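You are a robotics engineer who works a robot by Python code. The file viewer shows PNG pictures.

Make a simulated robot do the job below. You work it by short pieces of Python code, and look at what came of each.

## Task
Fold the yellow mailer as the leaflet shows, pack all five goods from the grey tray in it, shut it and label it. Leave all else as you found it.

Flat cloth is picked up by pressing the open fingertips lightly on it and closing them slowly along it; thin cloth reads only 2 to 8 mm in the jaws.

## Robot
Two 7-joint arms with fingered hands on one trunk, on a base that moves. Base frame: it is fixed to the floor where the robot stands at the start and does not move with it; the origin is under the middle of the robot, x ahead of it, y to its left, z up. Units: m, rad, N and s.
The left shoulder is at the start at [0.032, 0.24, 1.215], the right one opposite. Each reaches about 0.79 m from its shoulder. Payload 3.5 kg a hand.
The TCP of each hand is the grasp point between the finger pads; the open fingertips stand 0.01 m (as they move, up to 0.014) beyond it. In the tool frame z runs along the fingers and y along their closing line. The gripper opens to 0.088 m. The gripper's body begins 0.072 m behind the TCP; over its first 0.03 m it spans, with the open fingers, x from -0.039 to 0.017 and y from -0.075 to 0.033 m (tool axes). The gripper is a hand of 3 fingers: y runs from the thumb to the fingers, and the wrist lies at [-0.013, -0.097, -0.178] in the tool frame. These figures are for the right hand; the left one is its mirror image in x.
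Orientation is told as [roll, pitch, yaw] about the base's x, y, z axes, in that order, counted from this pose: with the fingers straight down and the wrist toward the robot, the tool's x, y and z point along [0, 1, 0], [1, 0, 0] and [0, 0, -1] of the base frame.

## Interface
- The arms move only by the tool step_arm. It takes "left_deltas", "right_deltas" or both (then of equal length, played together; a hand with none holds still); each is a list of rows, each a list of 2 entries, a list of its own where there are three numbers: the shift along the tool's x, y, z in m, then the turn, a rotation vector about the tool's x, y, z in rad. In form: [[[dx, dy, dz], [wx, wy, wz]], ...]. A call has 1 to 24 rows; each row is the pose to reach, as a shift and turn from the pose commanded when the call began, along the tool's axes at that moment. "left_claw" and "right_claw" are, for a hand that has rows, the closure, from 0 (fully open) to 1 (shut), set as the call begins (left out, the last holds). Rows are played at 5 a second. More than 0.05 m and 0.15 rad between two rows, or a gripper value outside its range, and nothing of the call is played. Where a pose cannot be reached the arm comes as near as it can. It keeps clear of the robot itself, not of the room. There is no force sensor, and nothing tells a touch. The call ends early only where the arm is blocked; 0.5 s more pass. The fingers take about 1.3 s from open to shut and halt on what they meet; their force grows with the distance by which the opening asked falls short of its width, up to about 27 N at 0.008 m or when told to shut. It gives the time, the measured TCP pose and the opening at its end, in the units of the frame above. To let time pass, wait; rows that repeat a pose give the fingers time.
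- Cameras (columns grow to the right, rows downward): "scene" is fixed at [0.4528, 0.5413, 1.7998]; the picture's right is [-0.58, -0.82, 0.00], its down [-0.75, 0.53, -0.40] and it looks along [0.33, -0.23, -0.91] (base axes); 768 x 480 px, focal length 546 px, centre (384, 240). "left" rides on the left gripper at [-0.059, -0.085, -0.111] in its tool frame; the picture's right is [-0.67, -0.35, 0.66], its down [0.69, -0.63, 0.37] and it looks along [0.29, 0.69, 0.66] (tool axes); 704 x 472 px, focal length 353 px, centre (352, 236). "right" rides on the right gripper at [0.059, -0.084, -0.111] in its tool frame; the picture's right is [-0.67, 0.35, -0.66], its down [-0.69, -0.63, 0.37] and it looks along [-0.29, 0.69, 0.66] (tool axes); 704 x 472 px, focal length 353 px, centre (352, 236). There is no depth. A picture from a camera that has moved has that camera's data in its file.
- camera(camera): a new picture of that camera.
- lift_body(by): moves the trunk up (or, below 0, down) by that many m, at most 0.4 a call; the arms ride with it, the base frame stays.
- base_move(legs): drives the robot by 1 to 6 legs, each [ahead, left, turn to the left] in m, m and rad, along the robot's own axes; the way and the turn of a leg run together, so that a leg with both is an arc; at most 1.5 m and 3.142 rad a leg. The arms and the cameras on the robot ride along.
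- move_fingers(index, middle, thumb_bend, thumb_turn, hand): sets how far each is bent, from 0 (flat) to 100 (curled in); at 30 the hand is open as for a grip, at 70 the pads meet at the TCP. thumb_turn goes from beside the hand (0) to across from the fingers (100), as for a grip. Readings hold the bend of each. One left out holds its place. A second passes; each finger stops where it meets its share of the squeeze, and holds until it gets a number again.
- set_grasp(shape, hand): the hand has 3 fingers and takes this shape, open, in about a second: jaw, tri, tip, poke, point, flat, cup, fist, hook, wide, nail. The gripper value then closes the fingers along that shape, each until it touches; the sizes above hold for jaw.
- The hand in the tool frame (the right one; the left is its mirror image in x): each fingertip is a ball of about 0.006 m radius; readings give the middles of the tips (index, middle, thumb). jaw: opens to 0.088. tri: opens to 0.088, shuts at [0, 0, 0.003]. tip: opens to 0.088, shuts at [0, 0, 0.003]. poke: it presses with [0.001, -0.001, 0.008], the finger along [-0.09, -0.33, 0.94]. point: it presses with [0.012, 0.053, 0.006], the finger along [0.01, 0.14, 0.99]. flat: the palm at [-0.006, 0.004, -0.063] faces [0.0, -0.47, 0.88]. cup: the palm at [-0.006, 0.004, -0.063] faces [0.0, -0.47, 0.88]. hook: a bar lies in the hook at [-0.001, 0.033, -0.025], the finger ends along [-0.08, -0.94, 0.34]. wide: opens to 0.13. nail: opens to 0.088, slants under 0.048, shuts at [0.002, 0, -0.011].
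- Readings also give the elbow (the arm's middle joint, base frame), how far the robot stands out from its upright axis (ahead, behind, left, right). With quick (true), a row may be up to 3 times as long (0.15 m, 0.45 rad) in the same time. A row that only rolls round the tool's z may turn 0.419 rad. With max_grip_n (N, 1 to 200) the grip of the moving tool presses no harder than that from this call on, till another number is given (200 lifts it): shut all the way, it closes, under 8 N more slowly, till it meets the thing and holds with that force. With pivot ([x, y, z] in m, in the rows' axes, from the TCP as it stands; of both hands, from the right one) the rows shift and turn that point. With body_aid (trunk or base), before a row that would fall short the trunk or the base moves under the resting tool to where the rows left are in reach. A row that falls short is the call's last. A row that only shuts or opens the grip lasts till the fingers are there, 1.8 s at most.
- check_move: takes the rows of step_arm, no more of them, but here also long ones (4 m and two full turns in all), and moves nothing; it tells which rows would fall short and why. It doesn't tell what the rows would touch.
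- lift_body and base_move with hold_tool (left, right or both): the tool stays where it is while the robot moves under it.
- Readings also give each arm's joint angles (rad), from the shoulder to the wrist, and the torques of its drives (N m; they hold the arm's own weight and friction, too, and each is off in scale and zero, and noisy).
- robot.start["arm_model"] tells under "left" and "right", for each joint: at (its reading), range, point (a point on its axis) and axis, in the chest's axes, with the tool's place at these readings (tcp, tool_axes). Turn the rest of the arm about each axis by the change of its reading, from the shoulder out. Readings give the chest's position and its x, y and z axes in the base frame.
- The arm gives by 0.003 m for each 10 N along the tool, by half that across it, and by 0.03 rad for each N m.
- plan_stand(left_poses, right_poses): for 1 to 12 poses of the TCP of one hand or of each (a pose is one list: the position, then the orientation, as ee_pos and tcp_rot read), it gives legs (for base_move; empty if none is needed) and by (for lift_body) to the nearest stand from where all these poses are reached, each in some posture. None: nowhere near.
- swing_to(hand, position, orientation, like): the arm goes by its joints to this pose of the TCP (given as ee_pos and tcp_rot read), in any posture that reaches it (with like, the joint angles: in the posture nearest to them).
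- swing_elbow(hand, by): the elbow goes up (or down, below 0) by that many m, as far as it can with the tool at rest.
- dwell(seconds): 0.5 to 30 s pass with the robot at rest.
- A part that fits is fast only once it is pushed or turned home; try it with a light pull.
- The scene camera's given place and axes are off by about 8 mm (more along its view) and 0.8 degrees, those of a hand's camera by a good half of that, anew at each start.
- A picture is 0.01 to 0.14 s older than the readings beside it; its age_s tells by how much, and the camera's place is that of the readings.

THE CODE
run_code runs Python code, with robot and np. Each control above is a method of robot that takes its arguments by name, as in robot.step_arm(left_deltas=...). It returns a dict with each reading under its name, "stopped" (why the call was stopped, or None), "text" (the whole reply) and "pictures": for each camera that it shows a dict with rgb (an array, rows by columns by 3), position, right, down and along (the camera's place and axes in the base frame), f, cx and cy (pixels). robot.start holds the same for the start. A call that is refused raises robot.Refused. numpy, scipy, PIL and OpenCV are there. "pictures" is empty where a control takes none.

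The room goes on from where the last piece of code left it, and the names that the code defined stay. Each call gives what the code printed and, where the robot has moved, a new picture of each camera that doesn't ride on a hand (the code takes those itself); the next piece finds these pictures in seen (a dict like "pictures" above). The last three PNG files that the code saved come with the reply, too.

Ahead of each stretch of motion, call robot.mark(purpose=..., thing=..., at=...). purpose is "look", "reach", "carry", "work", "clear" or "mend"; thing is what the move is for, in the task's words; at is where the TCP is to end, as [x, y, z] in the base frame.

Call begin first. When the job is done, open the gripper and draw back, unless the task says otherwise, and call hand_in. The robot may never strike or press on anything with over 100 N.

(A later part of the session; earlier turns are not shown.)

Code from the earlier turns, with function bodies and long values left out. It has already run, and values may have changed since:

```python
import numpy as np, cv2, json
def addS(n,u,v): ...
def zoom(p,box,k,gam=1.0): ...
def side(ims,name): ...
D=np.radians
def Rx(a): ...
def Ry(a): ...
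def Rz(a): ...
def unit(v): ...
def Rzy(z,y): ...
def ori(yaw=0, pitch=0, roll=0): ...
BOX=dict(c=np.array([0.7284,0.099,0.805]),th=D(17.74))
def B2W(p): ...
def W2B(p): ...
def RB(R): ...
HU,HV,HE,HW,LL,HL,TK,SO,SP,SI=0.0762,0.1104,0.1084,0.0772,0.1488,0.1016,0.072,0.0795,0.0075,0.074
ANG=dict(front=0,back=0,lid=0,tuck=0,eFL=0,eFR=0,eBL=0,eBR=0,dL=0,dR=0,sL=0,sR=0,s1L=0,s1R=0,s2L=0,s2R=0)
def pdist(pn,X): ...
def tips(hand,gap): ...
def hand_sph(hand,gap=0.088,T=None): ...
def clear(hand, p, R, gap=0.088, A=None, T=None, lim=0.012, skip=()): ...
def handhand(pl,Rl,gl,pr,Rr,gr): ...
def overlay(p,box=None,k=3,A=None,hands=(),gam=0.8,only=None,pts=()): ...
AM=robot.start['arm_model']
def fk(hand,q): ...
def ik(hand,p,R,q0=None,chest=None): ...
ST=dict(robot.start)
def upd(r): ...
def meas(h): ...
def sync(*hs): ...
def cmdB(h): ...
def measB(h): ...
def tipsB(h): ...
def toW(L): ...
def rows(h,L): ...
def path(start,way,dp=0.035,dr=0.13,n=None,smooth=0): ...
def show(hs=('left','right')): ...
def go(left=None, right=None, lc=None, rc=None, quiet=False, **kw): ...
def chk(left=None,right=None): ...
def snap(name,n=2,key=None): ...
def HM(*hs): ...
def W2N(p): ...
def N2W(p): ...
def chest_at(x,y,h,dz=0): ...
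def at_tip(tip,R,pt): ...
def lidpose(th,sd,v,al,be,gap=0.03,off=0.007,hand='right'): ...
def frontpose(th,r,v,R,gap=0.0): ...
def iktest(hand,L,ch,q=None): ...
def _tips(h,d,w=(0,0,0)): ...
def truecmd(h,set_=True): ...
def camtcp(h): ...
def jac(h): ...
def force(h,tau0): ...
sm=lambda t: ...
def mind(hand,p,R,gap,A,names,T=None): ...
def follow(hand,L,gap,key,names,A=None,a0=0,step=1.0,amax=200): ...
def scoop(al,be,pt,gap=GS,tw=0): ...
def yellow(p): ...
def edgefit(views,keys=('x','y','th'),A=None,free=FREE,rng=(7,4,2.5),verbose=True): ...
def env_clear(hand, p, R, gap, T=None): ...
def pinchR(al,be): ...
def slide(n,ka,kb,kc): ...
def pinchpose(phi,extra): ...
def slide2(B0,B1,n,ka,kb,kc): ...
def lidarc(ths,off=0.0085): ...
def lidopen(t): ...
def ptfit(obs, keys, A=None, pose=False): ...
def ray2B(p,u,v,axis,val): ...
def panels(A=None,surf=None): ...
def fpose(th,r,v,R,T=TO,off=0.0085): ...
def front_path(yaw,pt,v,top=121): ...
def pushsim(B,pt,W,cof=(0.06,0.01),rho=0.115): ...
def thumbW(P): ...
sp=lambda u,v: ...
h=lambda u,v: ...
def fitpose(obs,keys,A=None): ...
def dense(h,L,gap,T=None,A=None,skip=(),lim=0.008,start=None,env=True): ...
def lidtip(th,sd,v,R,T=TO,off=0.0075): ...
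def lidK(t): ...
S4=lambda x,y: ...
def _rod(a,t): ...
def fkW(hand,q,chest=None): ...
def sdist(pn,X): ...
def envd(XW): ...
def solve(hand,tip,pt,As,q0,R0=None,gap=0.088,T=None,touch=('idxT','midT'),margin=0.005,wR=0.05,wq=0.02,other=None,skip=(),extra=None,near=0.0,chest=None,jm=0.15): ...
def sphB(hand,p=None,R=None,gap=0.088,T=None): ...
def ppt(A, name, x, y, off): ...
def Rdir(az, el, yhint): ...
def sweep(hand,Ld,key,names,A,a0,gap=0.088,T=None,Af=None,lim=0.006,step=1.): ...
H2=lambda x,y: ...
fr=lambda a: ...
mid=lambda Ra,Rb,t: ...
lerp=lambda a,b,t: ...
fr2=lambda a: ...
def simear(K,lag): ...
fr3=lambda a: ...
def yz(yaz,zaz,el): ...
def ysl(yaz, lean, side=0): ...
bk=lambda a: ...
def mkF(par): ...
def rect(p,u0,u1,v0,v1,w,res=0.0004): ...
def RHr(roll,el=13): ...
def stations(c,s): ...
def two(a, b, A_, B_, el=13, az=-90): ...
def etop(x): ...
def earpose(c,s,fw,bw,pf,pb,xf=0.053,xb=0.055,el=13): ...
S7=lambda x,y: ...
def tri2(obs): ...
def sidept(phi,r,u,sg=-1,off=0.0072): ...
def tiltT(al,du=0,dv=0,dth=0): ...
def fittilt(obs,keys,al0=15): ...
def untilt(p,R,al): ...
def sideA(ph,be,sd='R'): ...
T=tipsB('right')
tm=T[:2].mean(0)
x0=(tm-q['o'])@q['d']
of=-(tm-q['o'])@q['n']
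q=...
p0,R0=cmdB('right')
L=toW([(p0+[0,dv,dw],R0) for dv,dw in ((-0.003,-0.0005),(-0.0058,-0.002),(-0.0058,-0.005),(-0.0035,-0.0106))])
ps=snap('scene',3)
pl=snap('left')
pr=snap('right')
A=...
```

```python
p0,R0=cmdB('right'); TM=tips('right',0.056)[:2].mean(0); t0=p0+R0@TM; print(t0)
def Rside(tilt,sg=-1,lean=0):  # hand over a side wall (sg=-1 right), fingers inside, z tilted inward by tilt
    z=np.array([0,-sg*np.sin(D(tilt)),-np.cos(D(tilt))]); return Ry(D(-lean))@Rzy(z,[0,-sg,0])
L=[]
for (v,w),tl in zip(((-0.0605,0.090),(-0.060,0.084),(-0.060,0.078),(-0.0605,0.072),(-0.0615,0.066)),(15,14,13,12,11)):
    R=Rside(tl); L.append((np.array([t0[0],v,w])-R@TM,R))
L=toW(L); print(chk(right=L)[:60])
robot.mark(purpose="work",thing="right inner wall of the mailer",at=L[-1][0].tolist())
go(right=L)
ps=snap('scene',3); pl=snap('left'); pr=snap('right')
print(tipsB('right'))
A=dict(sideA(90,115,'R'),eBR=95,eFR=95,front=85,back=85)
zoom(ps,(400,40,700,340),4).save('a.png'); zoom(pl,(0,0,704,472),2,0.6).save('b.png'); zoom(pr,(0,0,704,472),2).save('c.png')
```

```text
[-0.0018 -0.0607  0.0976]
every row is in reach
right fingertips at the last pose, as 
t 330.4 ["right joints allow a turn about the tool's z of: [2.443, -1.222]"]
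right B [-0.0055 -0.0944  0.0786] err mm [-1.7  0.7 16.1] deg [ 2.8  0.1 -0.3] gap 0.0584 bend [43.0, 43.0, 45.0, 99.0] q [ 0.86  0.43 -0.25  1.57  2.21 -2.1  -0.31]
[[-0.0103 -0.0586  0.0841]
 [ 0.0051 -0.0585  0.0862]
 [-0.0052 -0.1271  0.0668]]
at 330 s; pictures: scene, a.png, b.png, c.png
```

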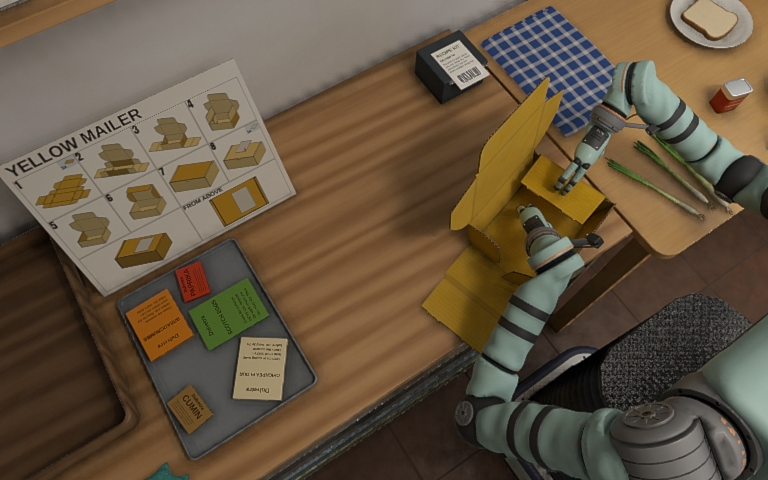

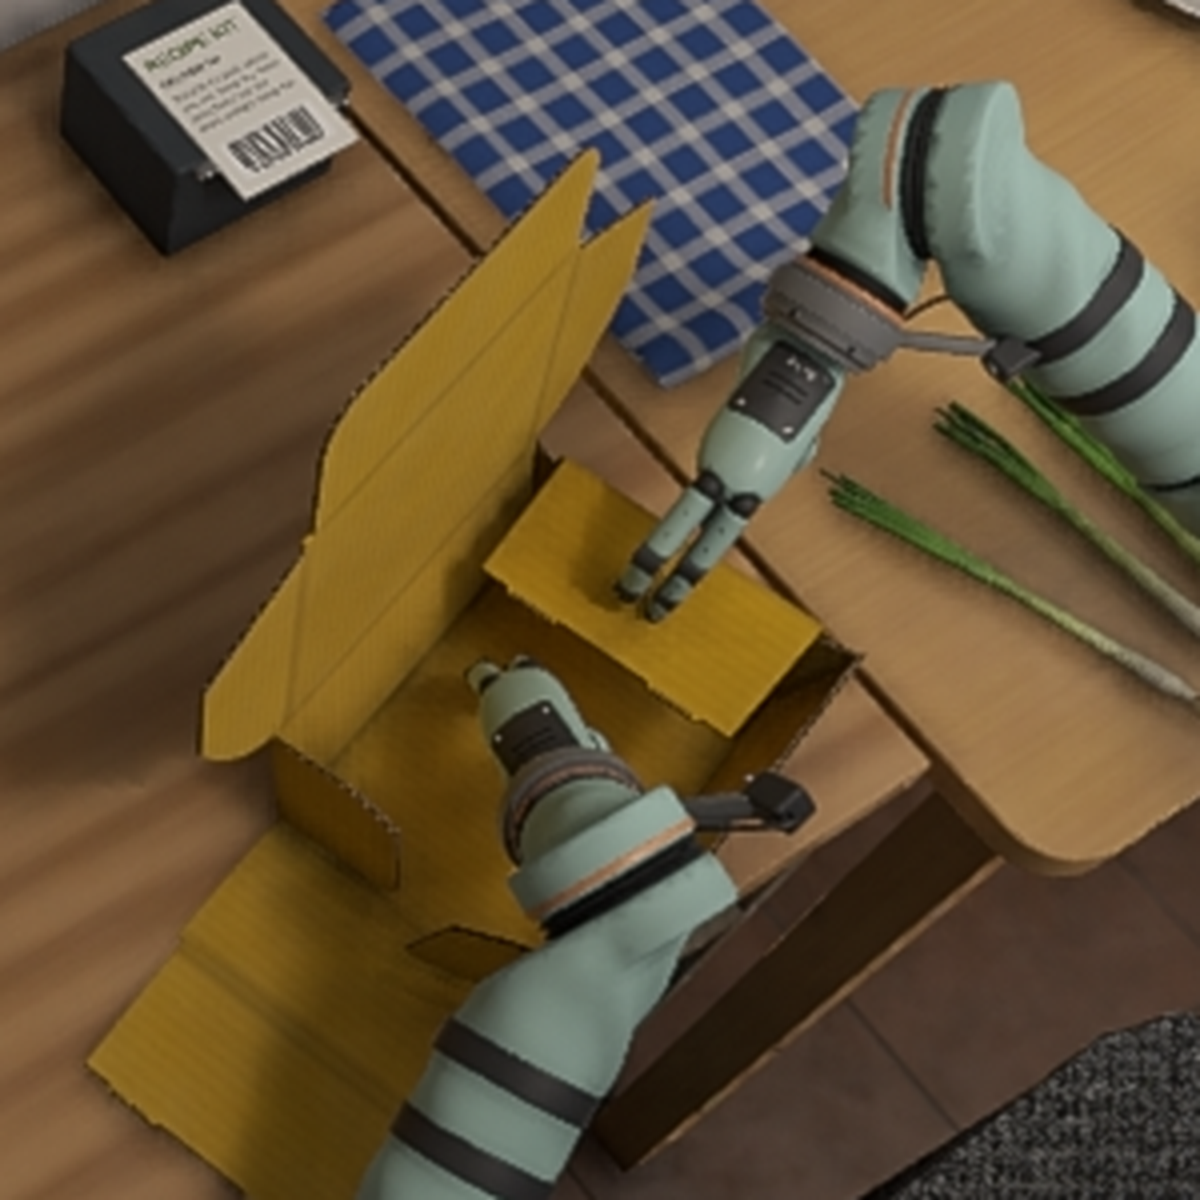

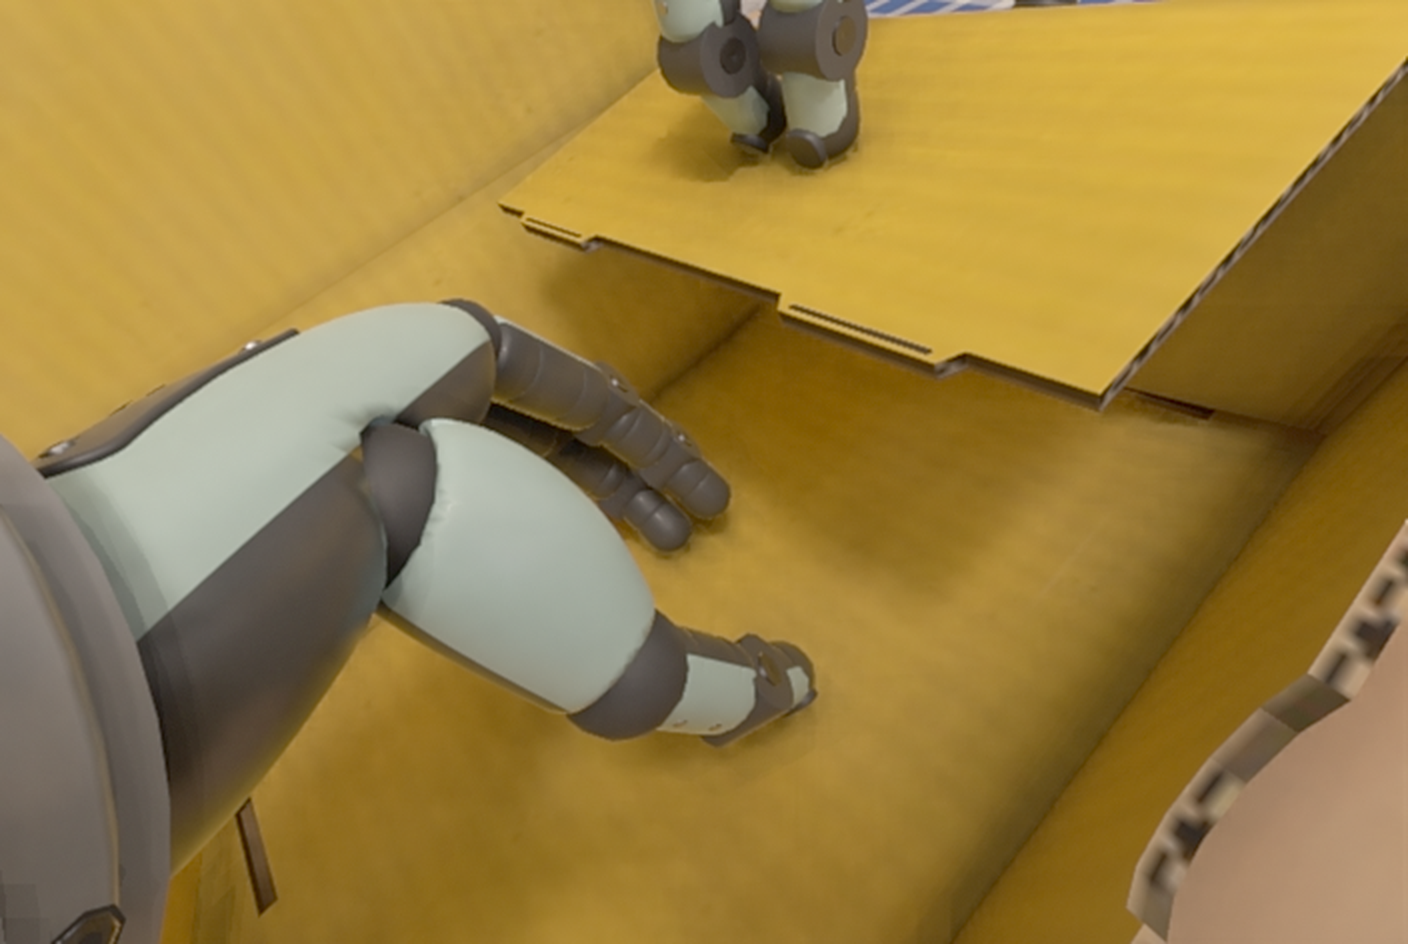

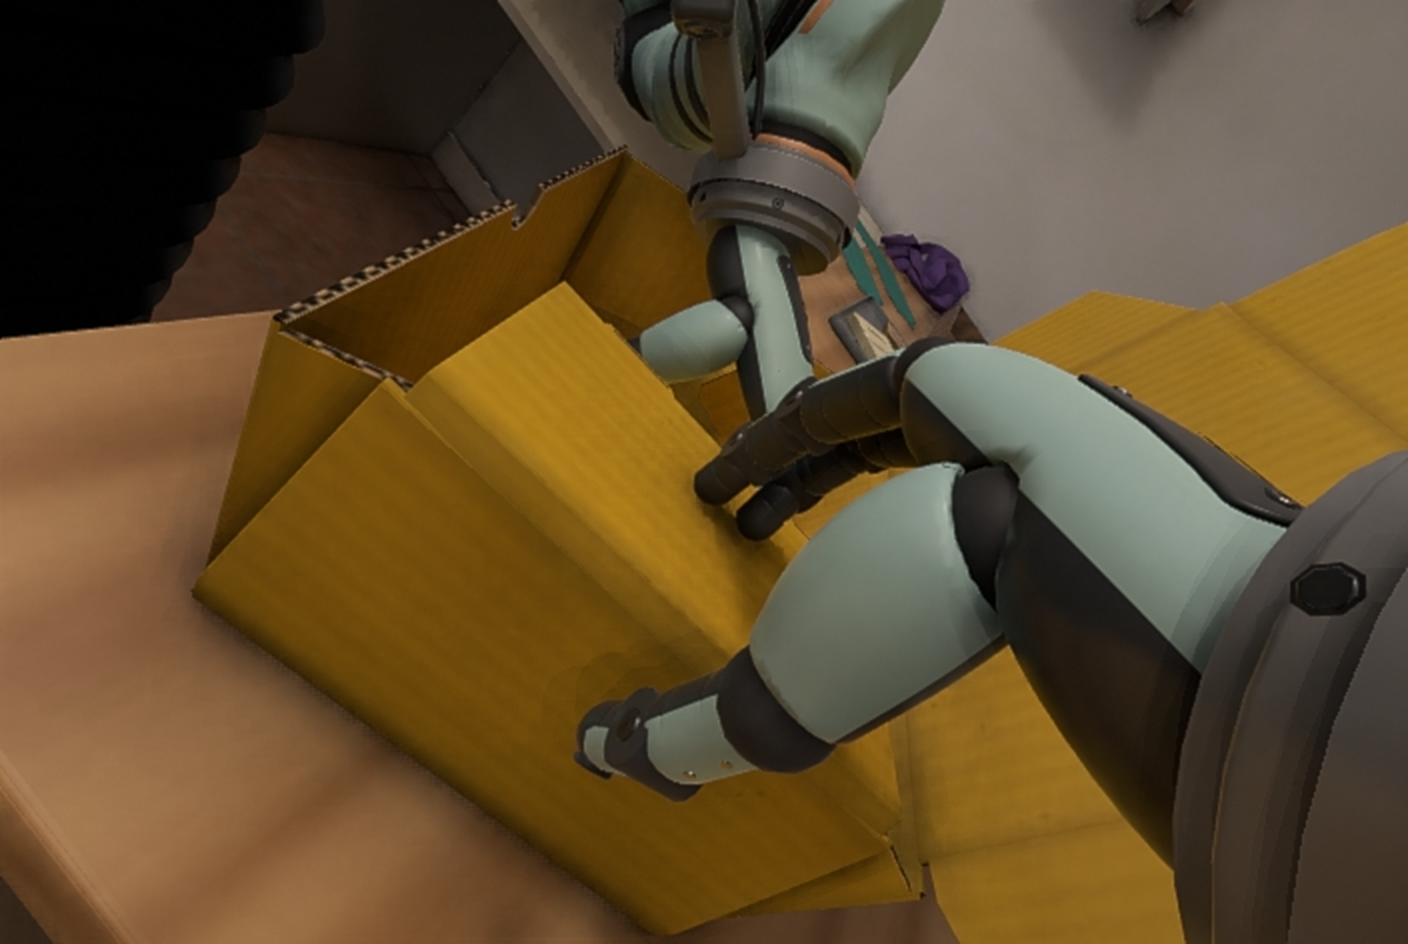

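```python
ANG.update(front=73.5,back=76.6,lid=7.4,eBR=103,eFR=109,sR=92,s1R=55,s2R=24); BOX['c']=B2W([-0.001,-0.0015,0])
def RLend(lam,psi,dw):
    y=unit([np.cos(D(psi)),np.sin(D(psi)),dw]); z=np.array([0,-np.sin(D(lam)),-np.cos(D(lam))]); z=unit(z-y*(z@y)); return np.stack([np.cross(y,z),y,z],1)
TW=tips('left',0.13); print(TW)
AU=dict(front=90)
for lam,psi,dw in ((35,8,0.09),(35,15,0.09),(30,20,0.09),(40,8,0.09),(35,0,0.09),(35,8,0.05)):
    R=RLend(lam,psi,dw); p=np.array([0,0,0.])
    # index tip over the ear, thumb on the upright front wall
    p[0]=-0.0846-(R@TW[2])[0]; ti=R@TW[0]; p[1]=0.1105-0.0045-ti[1]; p[2]=0.084-ti[2]
    q,e,pts=ik('left',B2W(p),RB(R))
    print(lam,psi,dw,np.round(p+TW@R.T,4).tolist(),'ik',round(e,4),np.round(q,2),round(np.linalg.norm(pts[5]-pts[1]),3),clear('left',p,R,0.13,A=AU,lim=0.008))
print(np.round(AM['left']['range'],2).tolist())
print(chk(left=toW([(p,R)]))[:600])
```

```text
[[-0.005   0.071  -0.0109]
 [ 0.0095  0.071  -0.0109]
 [ 0.     -0.071  -0.0119]]
35 8 0.09 [[0.0559, 0.106, 0.084], [0.055, 0.1179, 0.0757], [-0.0846, 0.091, 0.0692]] ik 0.0 [ 0.29  0.41 -0.49  2.47  0.55 -1.85  1.93] 0.248 {'front': ('thu', 2), 'eFL': ('thu', 6), 'eBL': ('idxT', 1)}
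35 15 0.09 [[0.053, 0.106, 0.084], [0.0507, 0.1177, 0.0758], [-0.0846, 0.074, 0.0693]] ik 0.0 [ 0.28  0.26 -0.53  2.45  0.4  -1.97  1.97] 0.255 {'front': ('thu', 3), 'eBL': ('idxT', 1)}
30 20 0.09 [[0.0498, 0.106, 0.084], [0.0461, 0.1181, 0.077], [-0.0846, 0.0622, 0.0697]] ik 0.0 [ 0.3   0.08 -0.55  2.4   0.31 -2.16  1.96] 0.268 {'front': ('thu', 3), 'eBL': ('idxT', 0)}
40 8 0.09 [[0.0559, 0.106, 0.084], [0.0551, 0.1171, 0.0747], [-0.0846, 0.0908, 0.0688]] ik 0.0 [ 0.24  0.45 -0.48  2.47  0.5  -1.68  1.91] 0.248 {'front': ('thu', 2), 'eFL': ('thu', 5), 'eBL': ('idxT', 1)}
35 0 0.09 [[0.0566, 0.106, 0.084], [0.0574, 0.1179, 0.0757], [-0.0846, 0.1107, 0.0692]] ik 0.0 [ 0.3   0.58 -0.44  2.48  0.69 -1.68  1.85] 0.246 {'front': ('thu', 3), 'eFL': ('thu', 4), 'eBL': ('idxT', 1)}
35 8 0.05 [[0.0564, 0.106, 0.084], [0.0551, 0.1178, 0.0757], [-0.0846, 0.0909, 0.0749]] ik 0.0 [ 0.31  0.39 -0.46  2.47  0.63 -1.91  1.95] 0.248 {'front': ('thu', 3), 'eBL': ('idxT', 1)}
[[-1.15, 2.97], [-0.4, 2.57], [-2.57, 2.57], [0.03, 2.51], [-2.86, 2.86], [-2.86, 2.86], [-3.0, 3.0]]
every row is in reach
left fingertips at the last pose, as now bent (base frame): [[0.646, 0.116, 0.874], [0.645, 0.127, 0.865], [0.6, 0.101, 0.868]]
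at 330 s; pictures: scene
```

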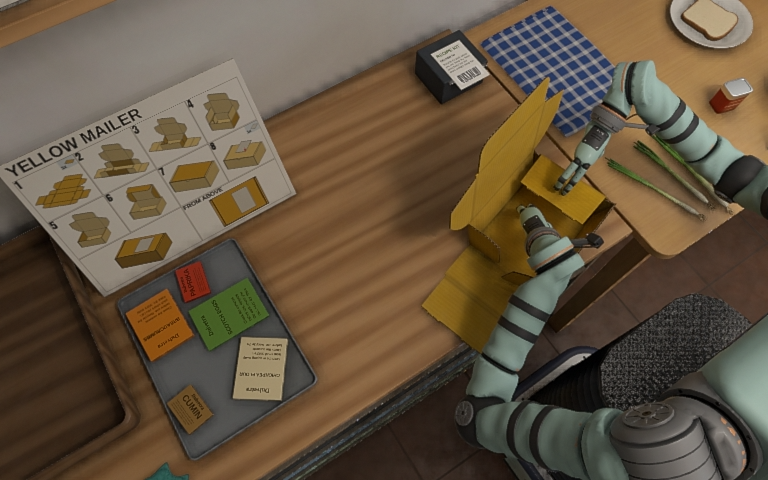

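```python
def LP(thumb,lam,psi,dw,iv=0.106):
    R=RLend(lam,psi,dw); p=np.zeros(3); th_=R@TW[2]; p[0]=thumb[0]-th_[0]; p[2]=thumb[1]-th_[2]; p[1]=iv-(R@TW[0])[1]; return p,R
lam,psi=30,22
pc,Rc=cmdB('left')
K1=LP((-0.116,0.095),lam,psi,0.10); K2=LP((-0.113,0.067),lam,psi,0.17); K3=LP((-0.0846,0.068),lam,psi,0.17); K4=LP((-0.0846,0.069),lam,psi,0.085)
for K,a in ((K1,{}),(K2,{}),(K3,AU),(K4,AU)):
    p,R=K; q,e,pts=ik('left',B2W(p),RB(R)); print(np.round(p,3),np.round(p+TW@R.T,4).tolist(),'ik',round(e,4),np.round(q,2),round(np.linalg.norm(pts[5]-pts[1]),3),clear('left',p,R,0.13,A=a,lim=0.008))
way=[(pc+[0,0.012,0.035],mid(Rc,K1[1],0.15)),(pc+[-0.006,0.035,0.09],mid(Rc,K1[1],0.5)),(K1[0]+[0.02,-0.02,0.012],mid(Rc,K1[1],0.85)),K1]
LL_=toW(path((pc,Rc),way,0.03,0.12)); print(len(LL_))
for i,(p,R) in enumerate(LL_):
    g=min(0.13,0.038+0.02*(i+1)); print(i,np.round(W2B(p),3),g,clear('left',W2B(p),Rz(-BOX['th'])@R,g,lim=0.012))
print(chk(left=LL_+toW([K2,K3,K4]))[:900]); print(ST['chest position'])
```

```text
[-0.047  0.079  0.092] [[0.0167, 0.106, 0.1107], [0.0126, 0.118, 0.1037], [-0.116, 0.0576, 0.095]] ik 0.0 [ 0.25 -0.07 -0.63  2.48  0.18 -2.29  1.92] 0.246 {}
[-0.044  0.08   0.069] [[0.0184, 0.106, 0.0924], [0.0147, 0.1182, 0.0853], [-0.113, 0.0582, 0.067]] ik 0.0 [ 0.23  0.08 -0.71  2.44  0.1  -2.15  2.  ] 0.256 {}
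[-0.016  0.08   0.07 ] [[0.0468, 0.106, 0.0934], [0.0431, 0.1182, 0.0863], [-0.0846, 0.0582, 0.068]] ik 0.0 [ 0.3   0.1  -0.62  2.39  0.18 -2.13  1.99] 0.269 {'front': ('thu', 3), 'eBL': ('midT', 5)}
[-0.016  0.079  0.065] [[0.0483, 0.106, 0.0825], [0.0441, 0.118, 0.0756], [-0.0846, 0.0576, 0.069]] ik 0.0 [ 0.29  0.05 -0.56  2.38  0.27 -2.18  1.98] 0.272 {'front': ('thu', 3), 'eBL': ('idxT', -1)}
7
0 [-0.005  0.003  0.03 ] 0.057999999999999996 {}
1 [-0.007  0.013  0.055] 0.078 {}
2 [-0.009  0.023  0.079] 0.098 {}
3 [-0.014  0.034  0.095] 0.118 {}
4 [-0.021  0.047  0.1  ] 0.13 {}
5 [-0.029  0.061  0.103] 0.13 {}
6 [-0.047  0.079  0.092] 0.13 {}
every row is in reach
left fingertips at the last pose, as now bent (base frame): [[0.645, 0.106, 0.87], [0.641, 0.118, 0.863], [0.604, 0.081, 0.863]]
[0.222, 0.0221, 1.1128]
at 330 s; pictures: scene
```

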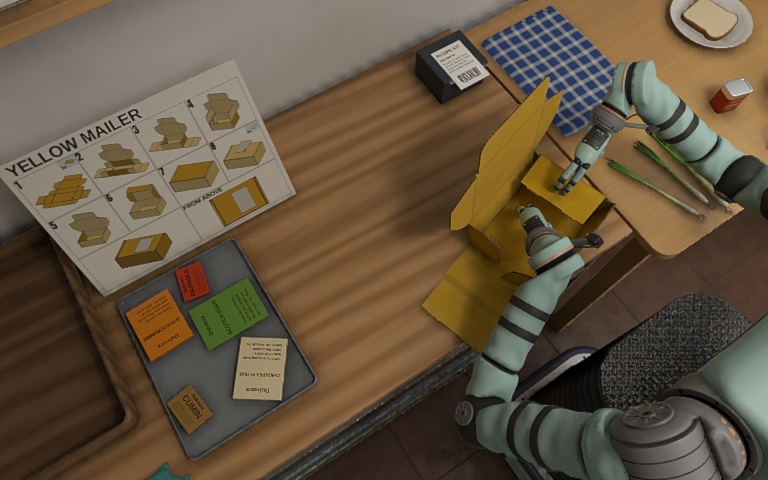

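```python
L=[]
for (v,w),tl in zip(((-0.0635,0.077),(-0.066,0.087),(-0.0675,0.094),(-0.0675,0.099)),(12,13,14,14)):
    R=Rside(tl); L.append((np.array([t0[0],v,w])-R@TM,R))
L=toW(L)
robot.mark(purpose="mend",thing="right inner wall of the mailer",at=L[-1][0].tolist())
go(right=L)
ps=snap('scene',3); pl=snap('left'); pr=snap('right')
print(tipsB('right'))
A=dict(sideA(88,77,'R'),eBR=90,eFR=92)
overlay(ps,(400,40,700,340),4,A=A).save('a.png'); overlay(pl,None,2,A=A,gam=0.6).save('b.png'); zoom(pr,(0,0,704,472),2).save('c.png')
```

```text
t 331.8 ["right joints allow a turn about the tool's z of: [2.094, -0.873]"]
right B [-0.0031 -0.1008  0.0918] err mm [ 0.8  0.7 -1.9] deg [-0.1  0.1  0. ] gap 0.0517 bend [45.0, 53.0, 45.0, 99.0] q [ 0.89  0.46 -0.24  1.58  2.27 -2.13 -0.26]
[[-0.0079 -0.0666  0.0972]
 [ 0.0057 -0.0757  0.0947]
 [-0.0027 -0.1334  0.0799]]
at 332 s; pictures: scene, a.png, b.png, c.png
```

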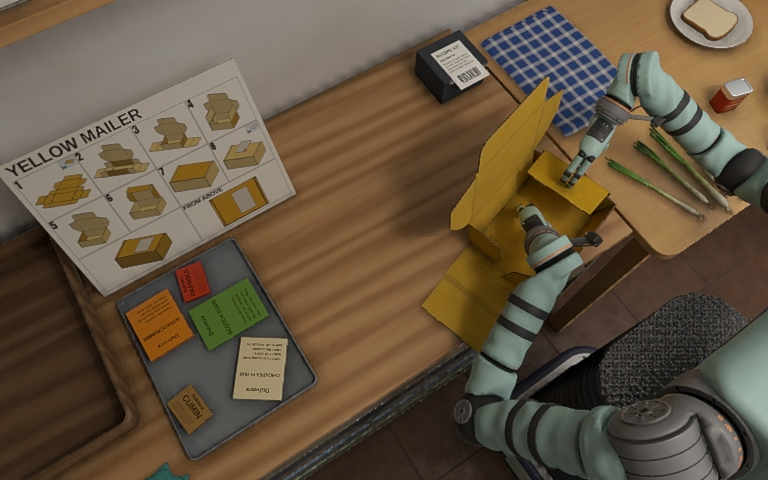

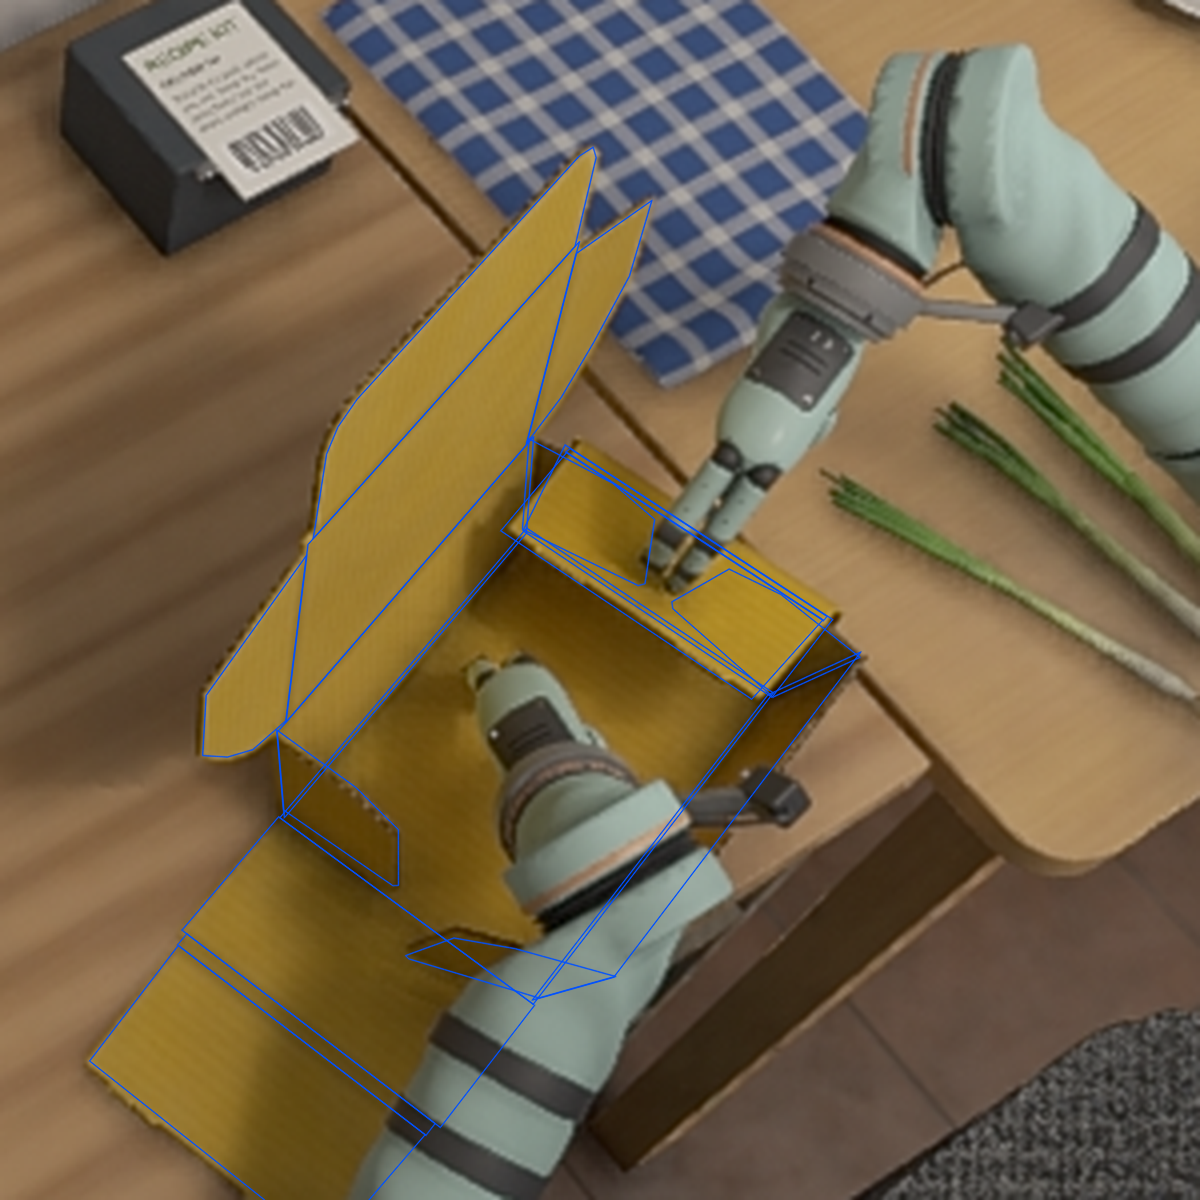

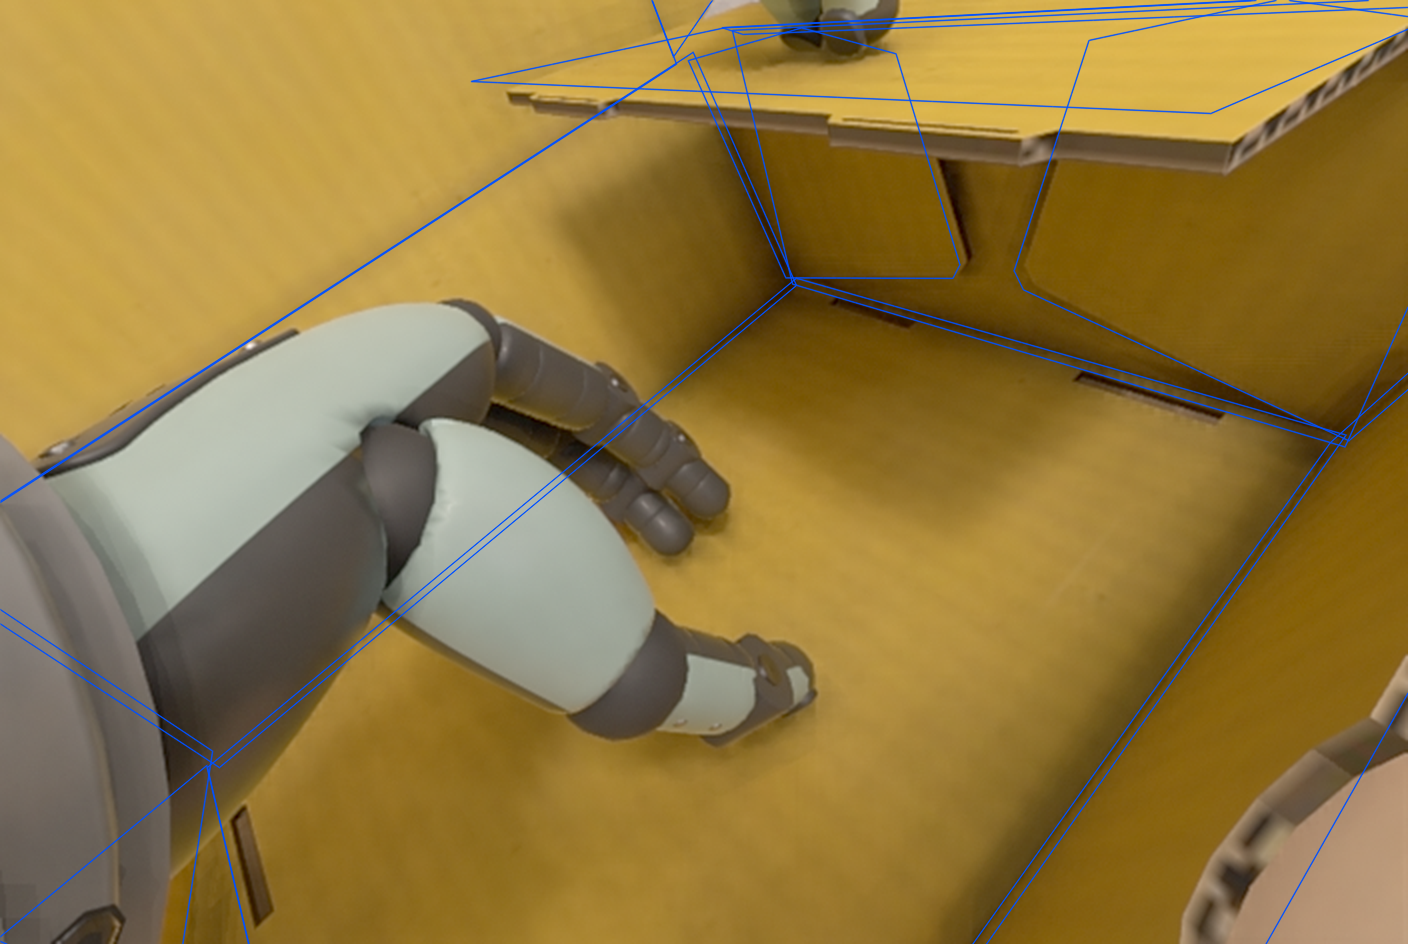

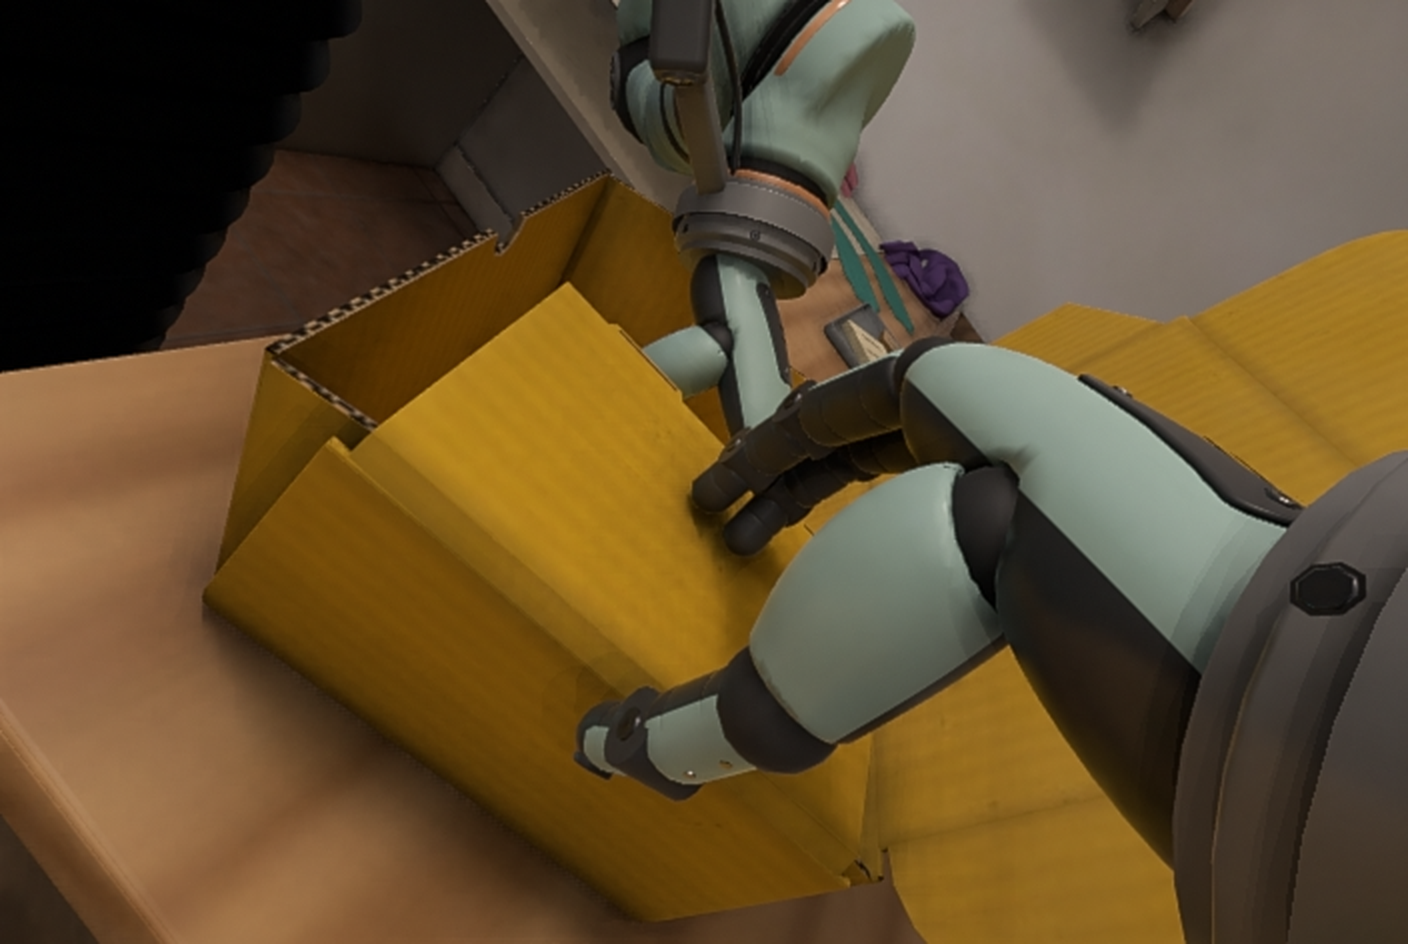

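```python
ANG.update(sR=83,s1R=52,s2R=33,eBR=86,eFR=88)
robot.mark(purpose="reach",thing="front wall and left back ear of the mailer",at=B2W(K2[0]).tolist())
go(left=LL_,lc=0.0)
ps=snap('scene',3); pl=snap('left'); pr=snap('right')
print(tipsB('left'),ST['left_fingertips'],ST['right_bend'])
overlay(ps,(400,40,700,340),4).save('a.png'); overlay(pl,None,2,gam=0.6).save('b.png'); overlay(pr,None,2).save('c.png')
```

```text
t 334.0 ["left joints allow a turn about the tool's z of: [0.0, -0.175]"]
left B [-0.0451  0.0814  0.0914] err mm [ 1.7  2.7 -0.3] deg [-0.3 -0.2 -0.1] gap 0.1299 bend [13.0, 15.0, 0.0, 100.0] q [ 0.38  0.13 -0.71  2.52  0.5  -2.57  2.34]
[[ 0.0175  0.1087  0.1118]
 [ 0.0156  0.1189  0.1033]
 [-0.1137  0.0609  0.096 ]] [[-0.0049, 0.07, -0.0127], [0.0083, 0.0712, -0.0101], [0.0001, -0.0704, -0.0134]] [45.0, 45.0, 45.0, 99.0]
at 334 s; pictures: scene, a.png, b.png, c.png
```

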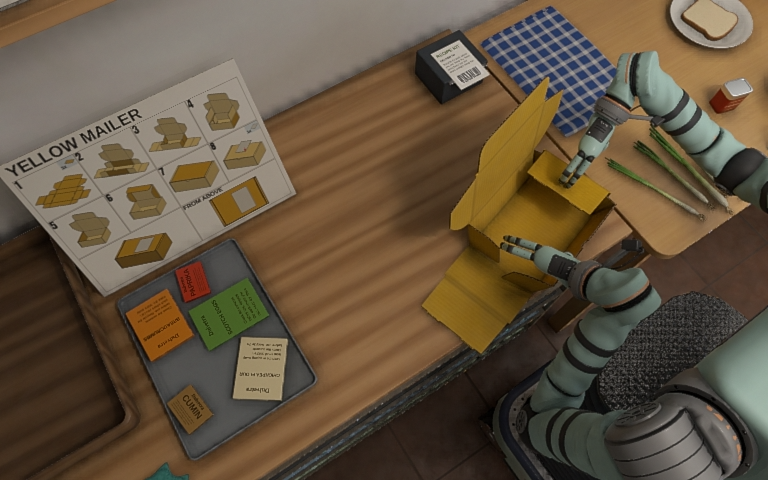

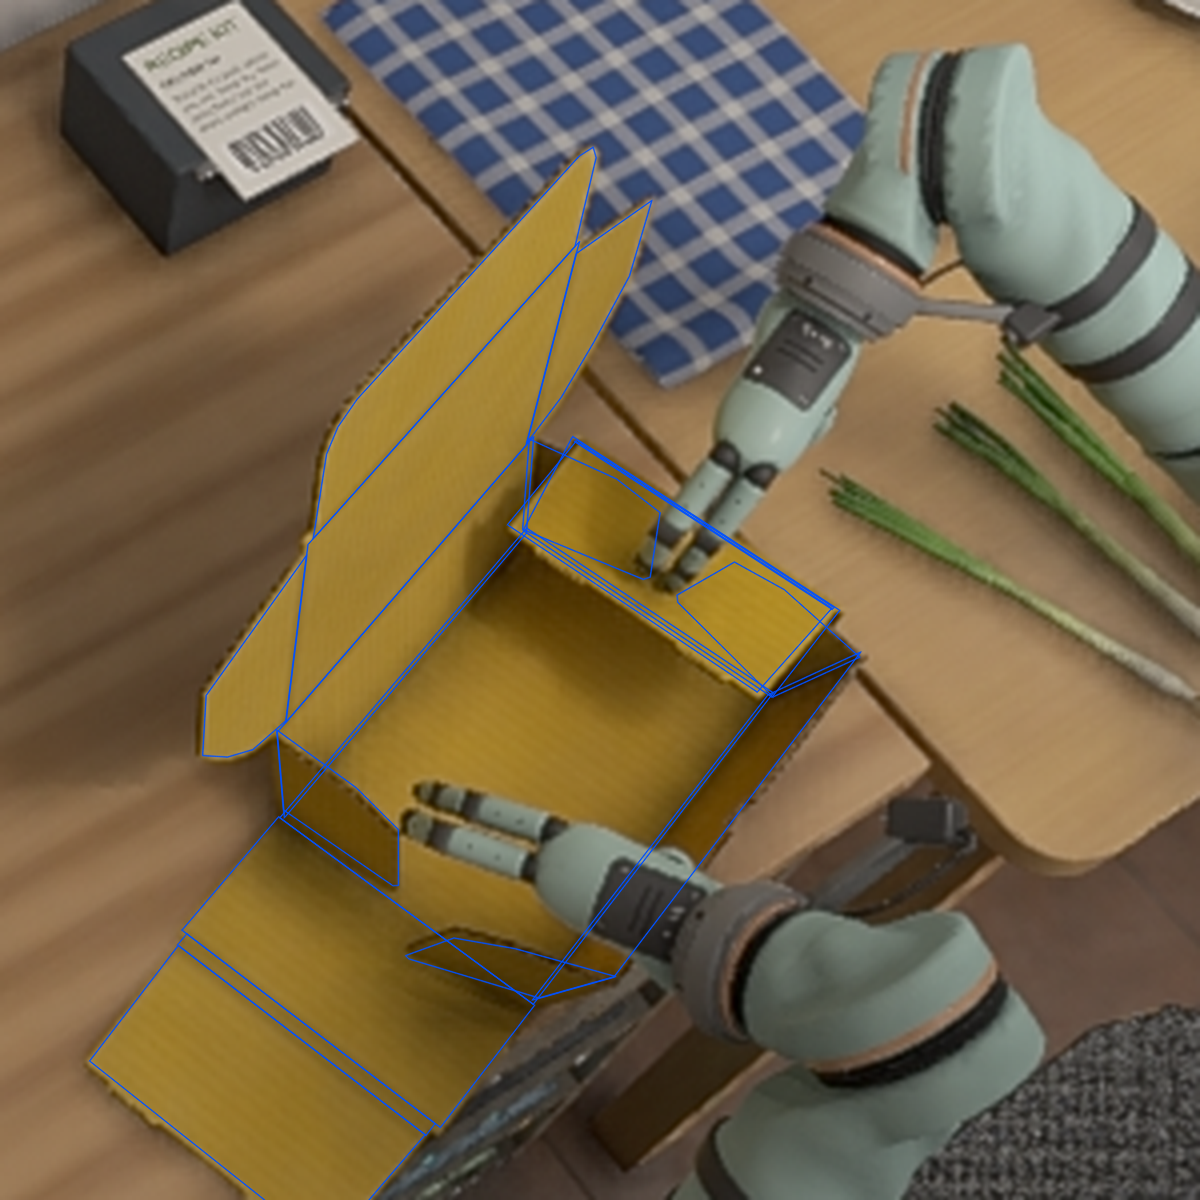

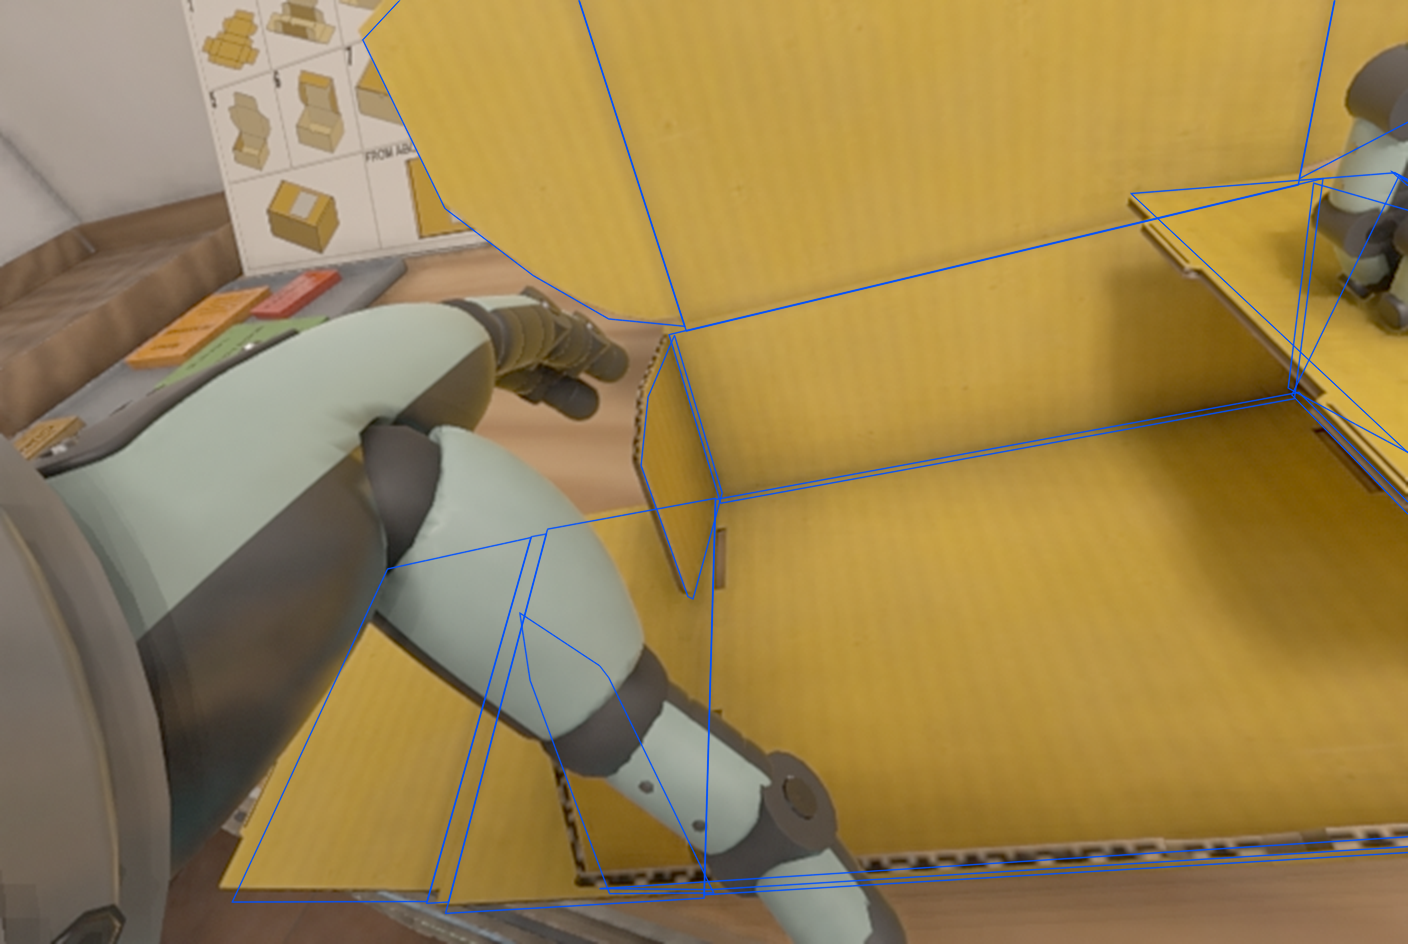

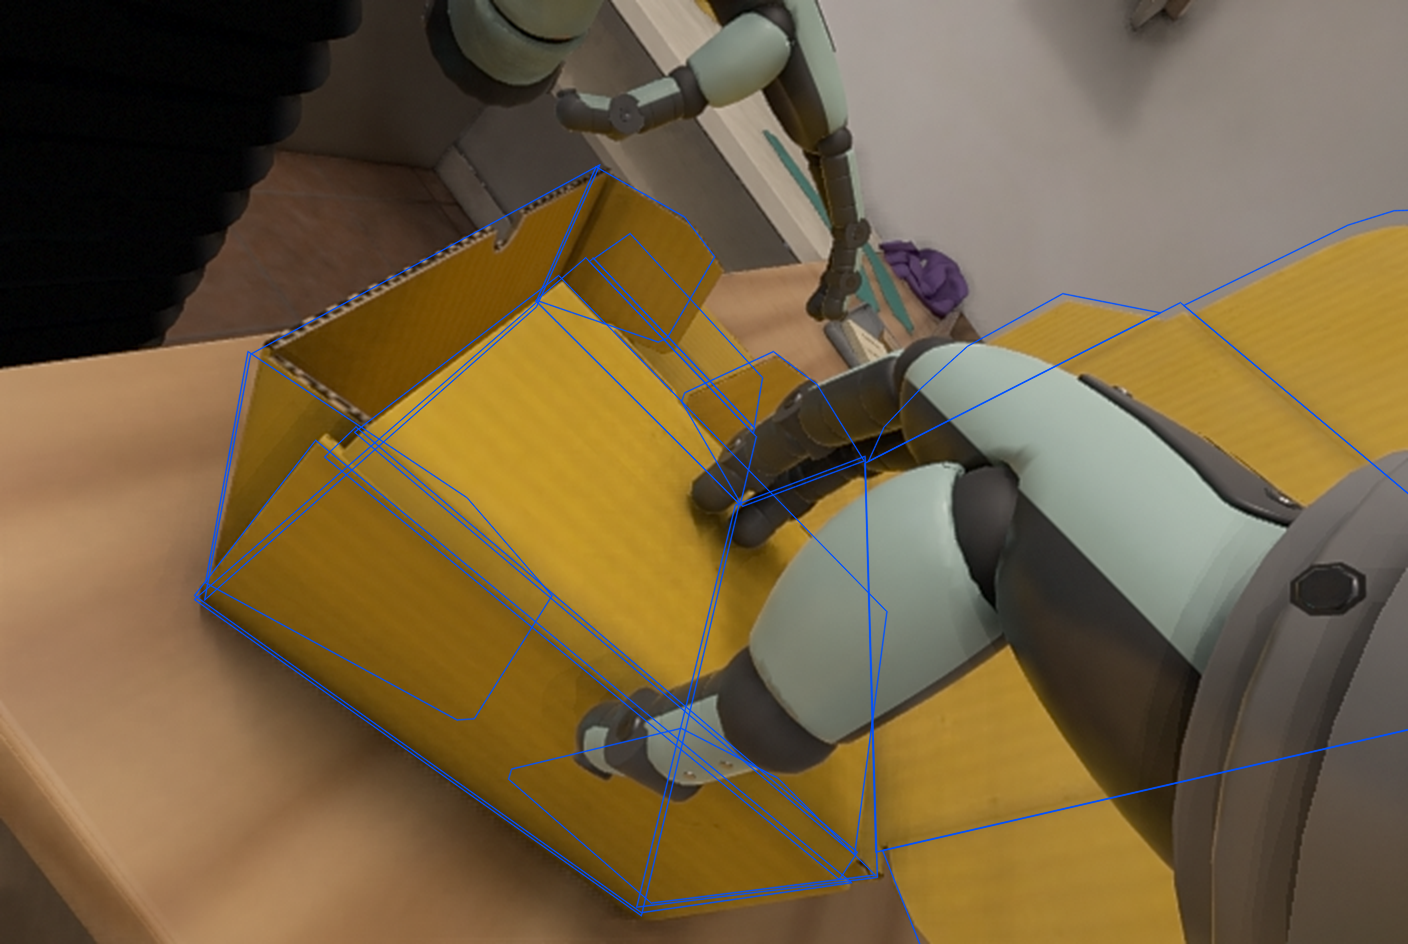

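```python
IV=0.1075
K2=LP((-0.113,0.067),lam,psi,0.17,IV); K3=LP((-0.0846,0.068),lam,psi,0.17,IV)
K2a=(K2[0]*.55+K1[0]*.45+[-0.002,0,0],mid(K1[1],K2[1],.55))
L=toW([K2a,K2,(K2[0]*.66+K3[0]*.34,K2[1]),(K2[0]*.3+K3[0]*.7,K2[1]),K3])
robot.mark(purpose="work",thing="front wall of the mailer",at=L[-1][0].tolist())
go(left=L)
ps=snap('scene',3); pl=snap('left'); pr=snap('right')
print(tipsB('left'))
A=dict(front=90)
overlay(ps,(400,40,700,340),4,A=A).save('a.png'); overlay(pl,None,2,A=A,gam=0.6).save('b.png'); overlay(pr,None,2,A=A).save('c.png')
```

```text
t 335.4 ["left joints allow a turn about the tool's z of: [4.887, -0.524]"]
left B [-0.0164  0.0818  0.071 ] err mm [-0.6  0.6  1.3] deg [-0.5  0.4 -0.3] gap 0.1296 bend [13.0, 15.0, 0.0, 100.0] q [ 0.45  0.32 -0.74  2.44  0.49 -2.39  2.41]
[[ 0.0451  0.1085  0.0953]
 [ 0.0437  0.119   0.0868]
 [-0.0853  0.0601  0.0709]]
at 335 s; pictures: scene, a.png, b.png, c.png
```

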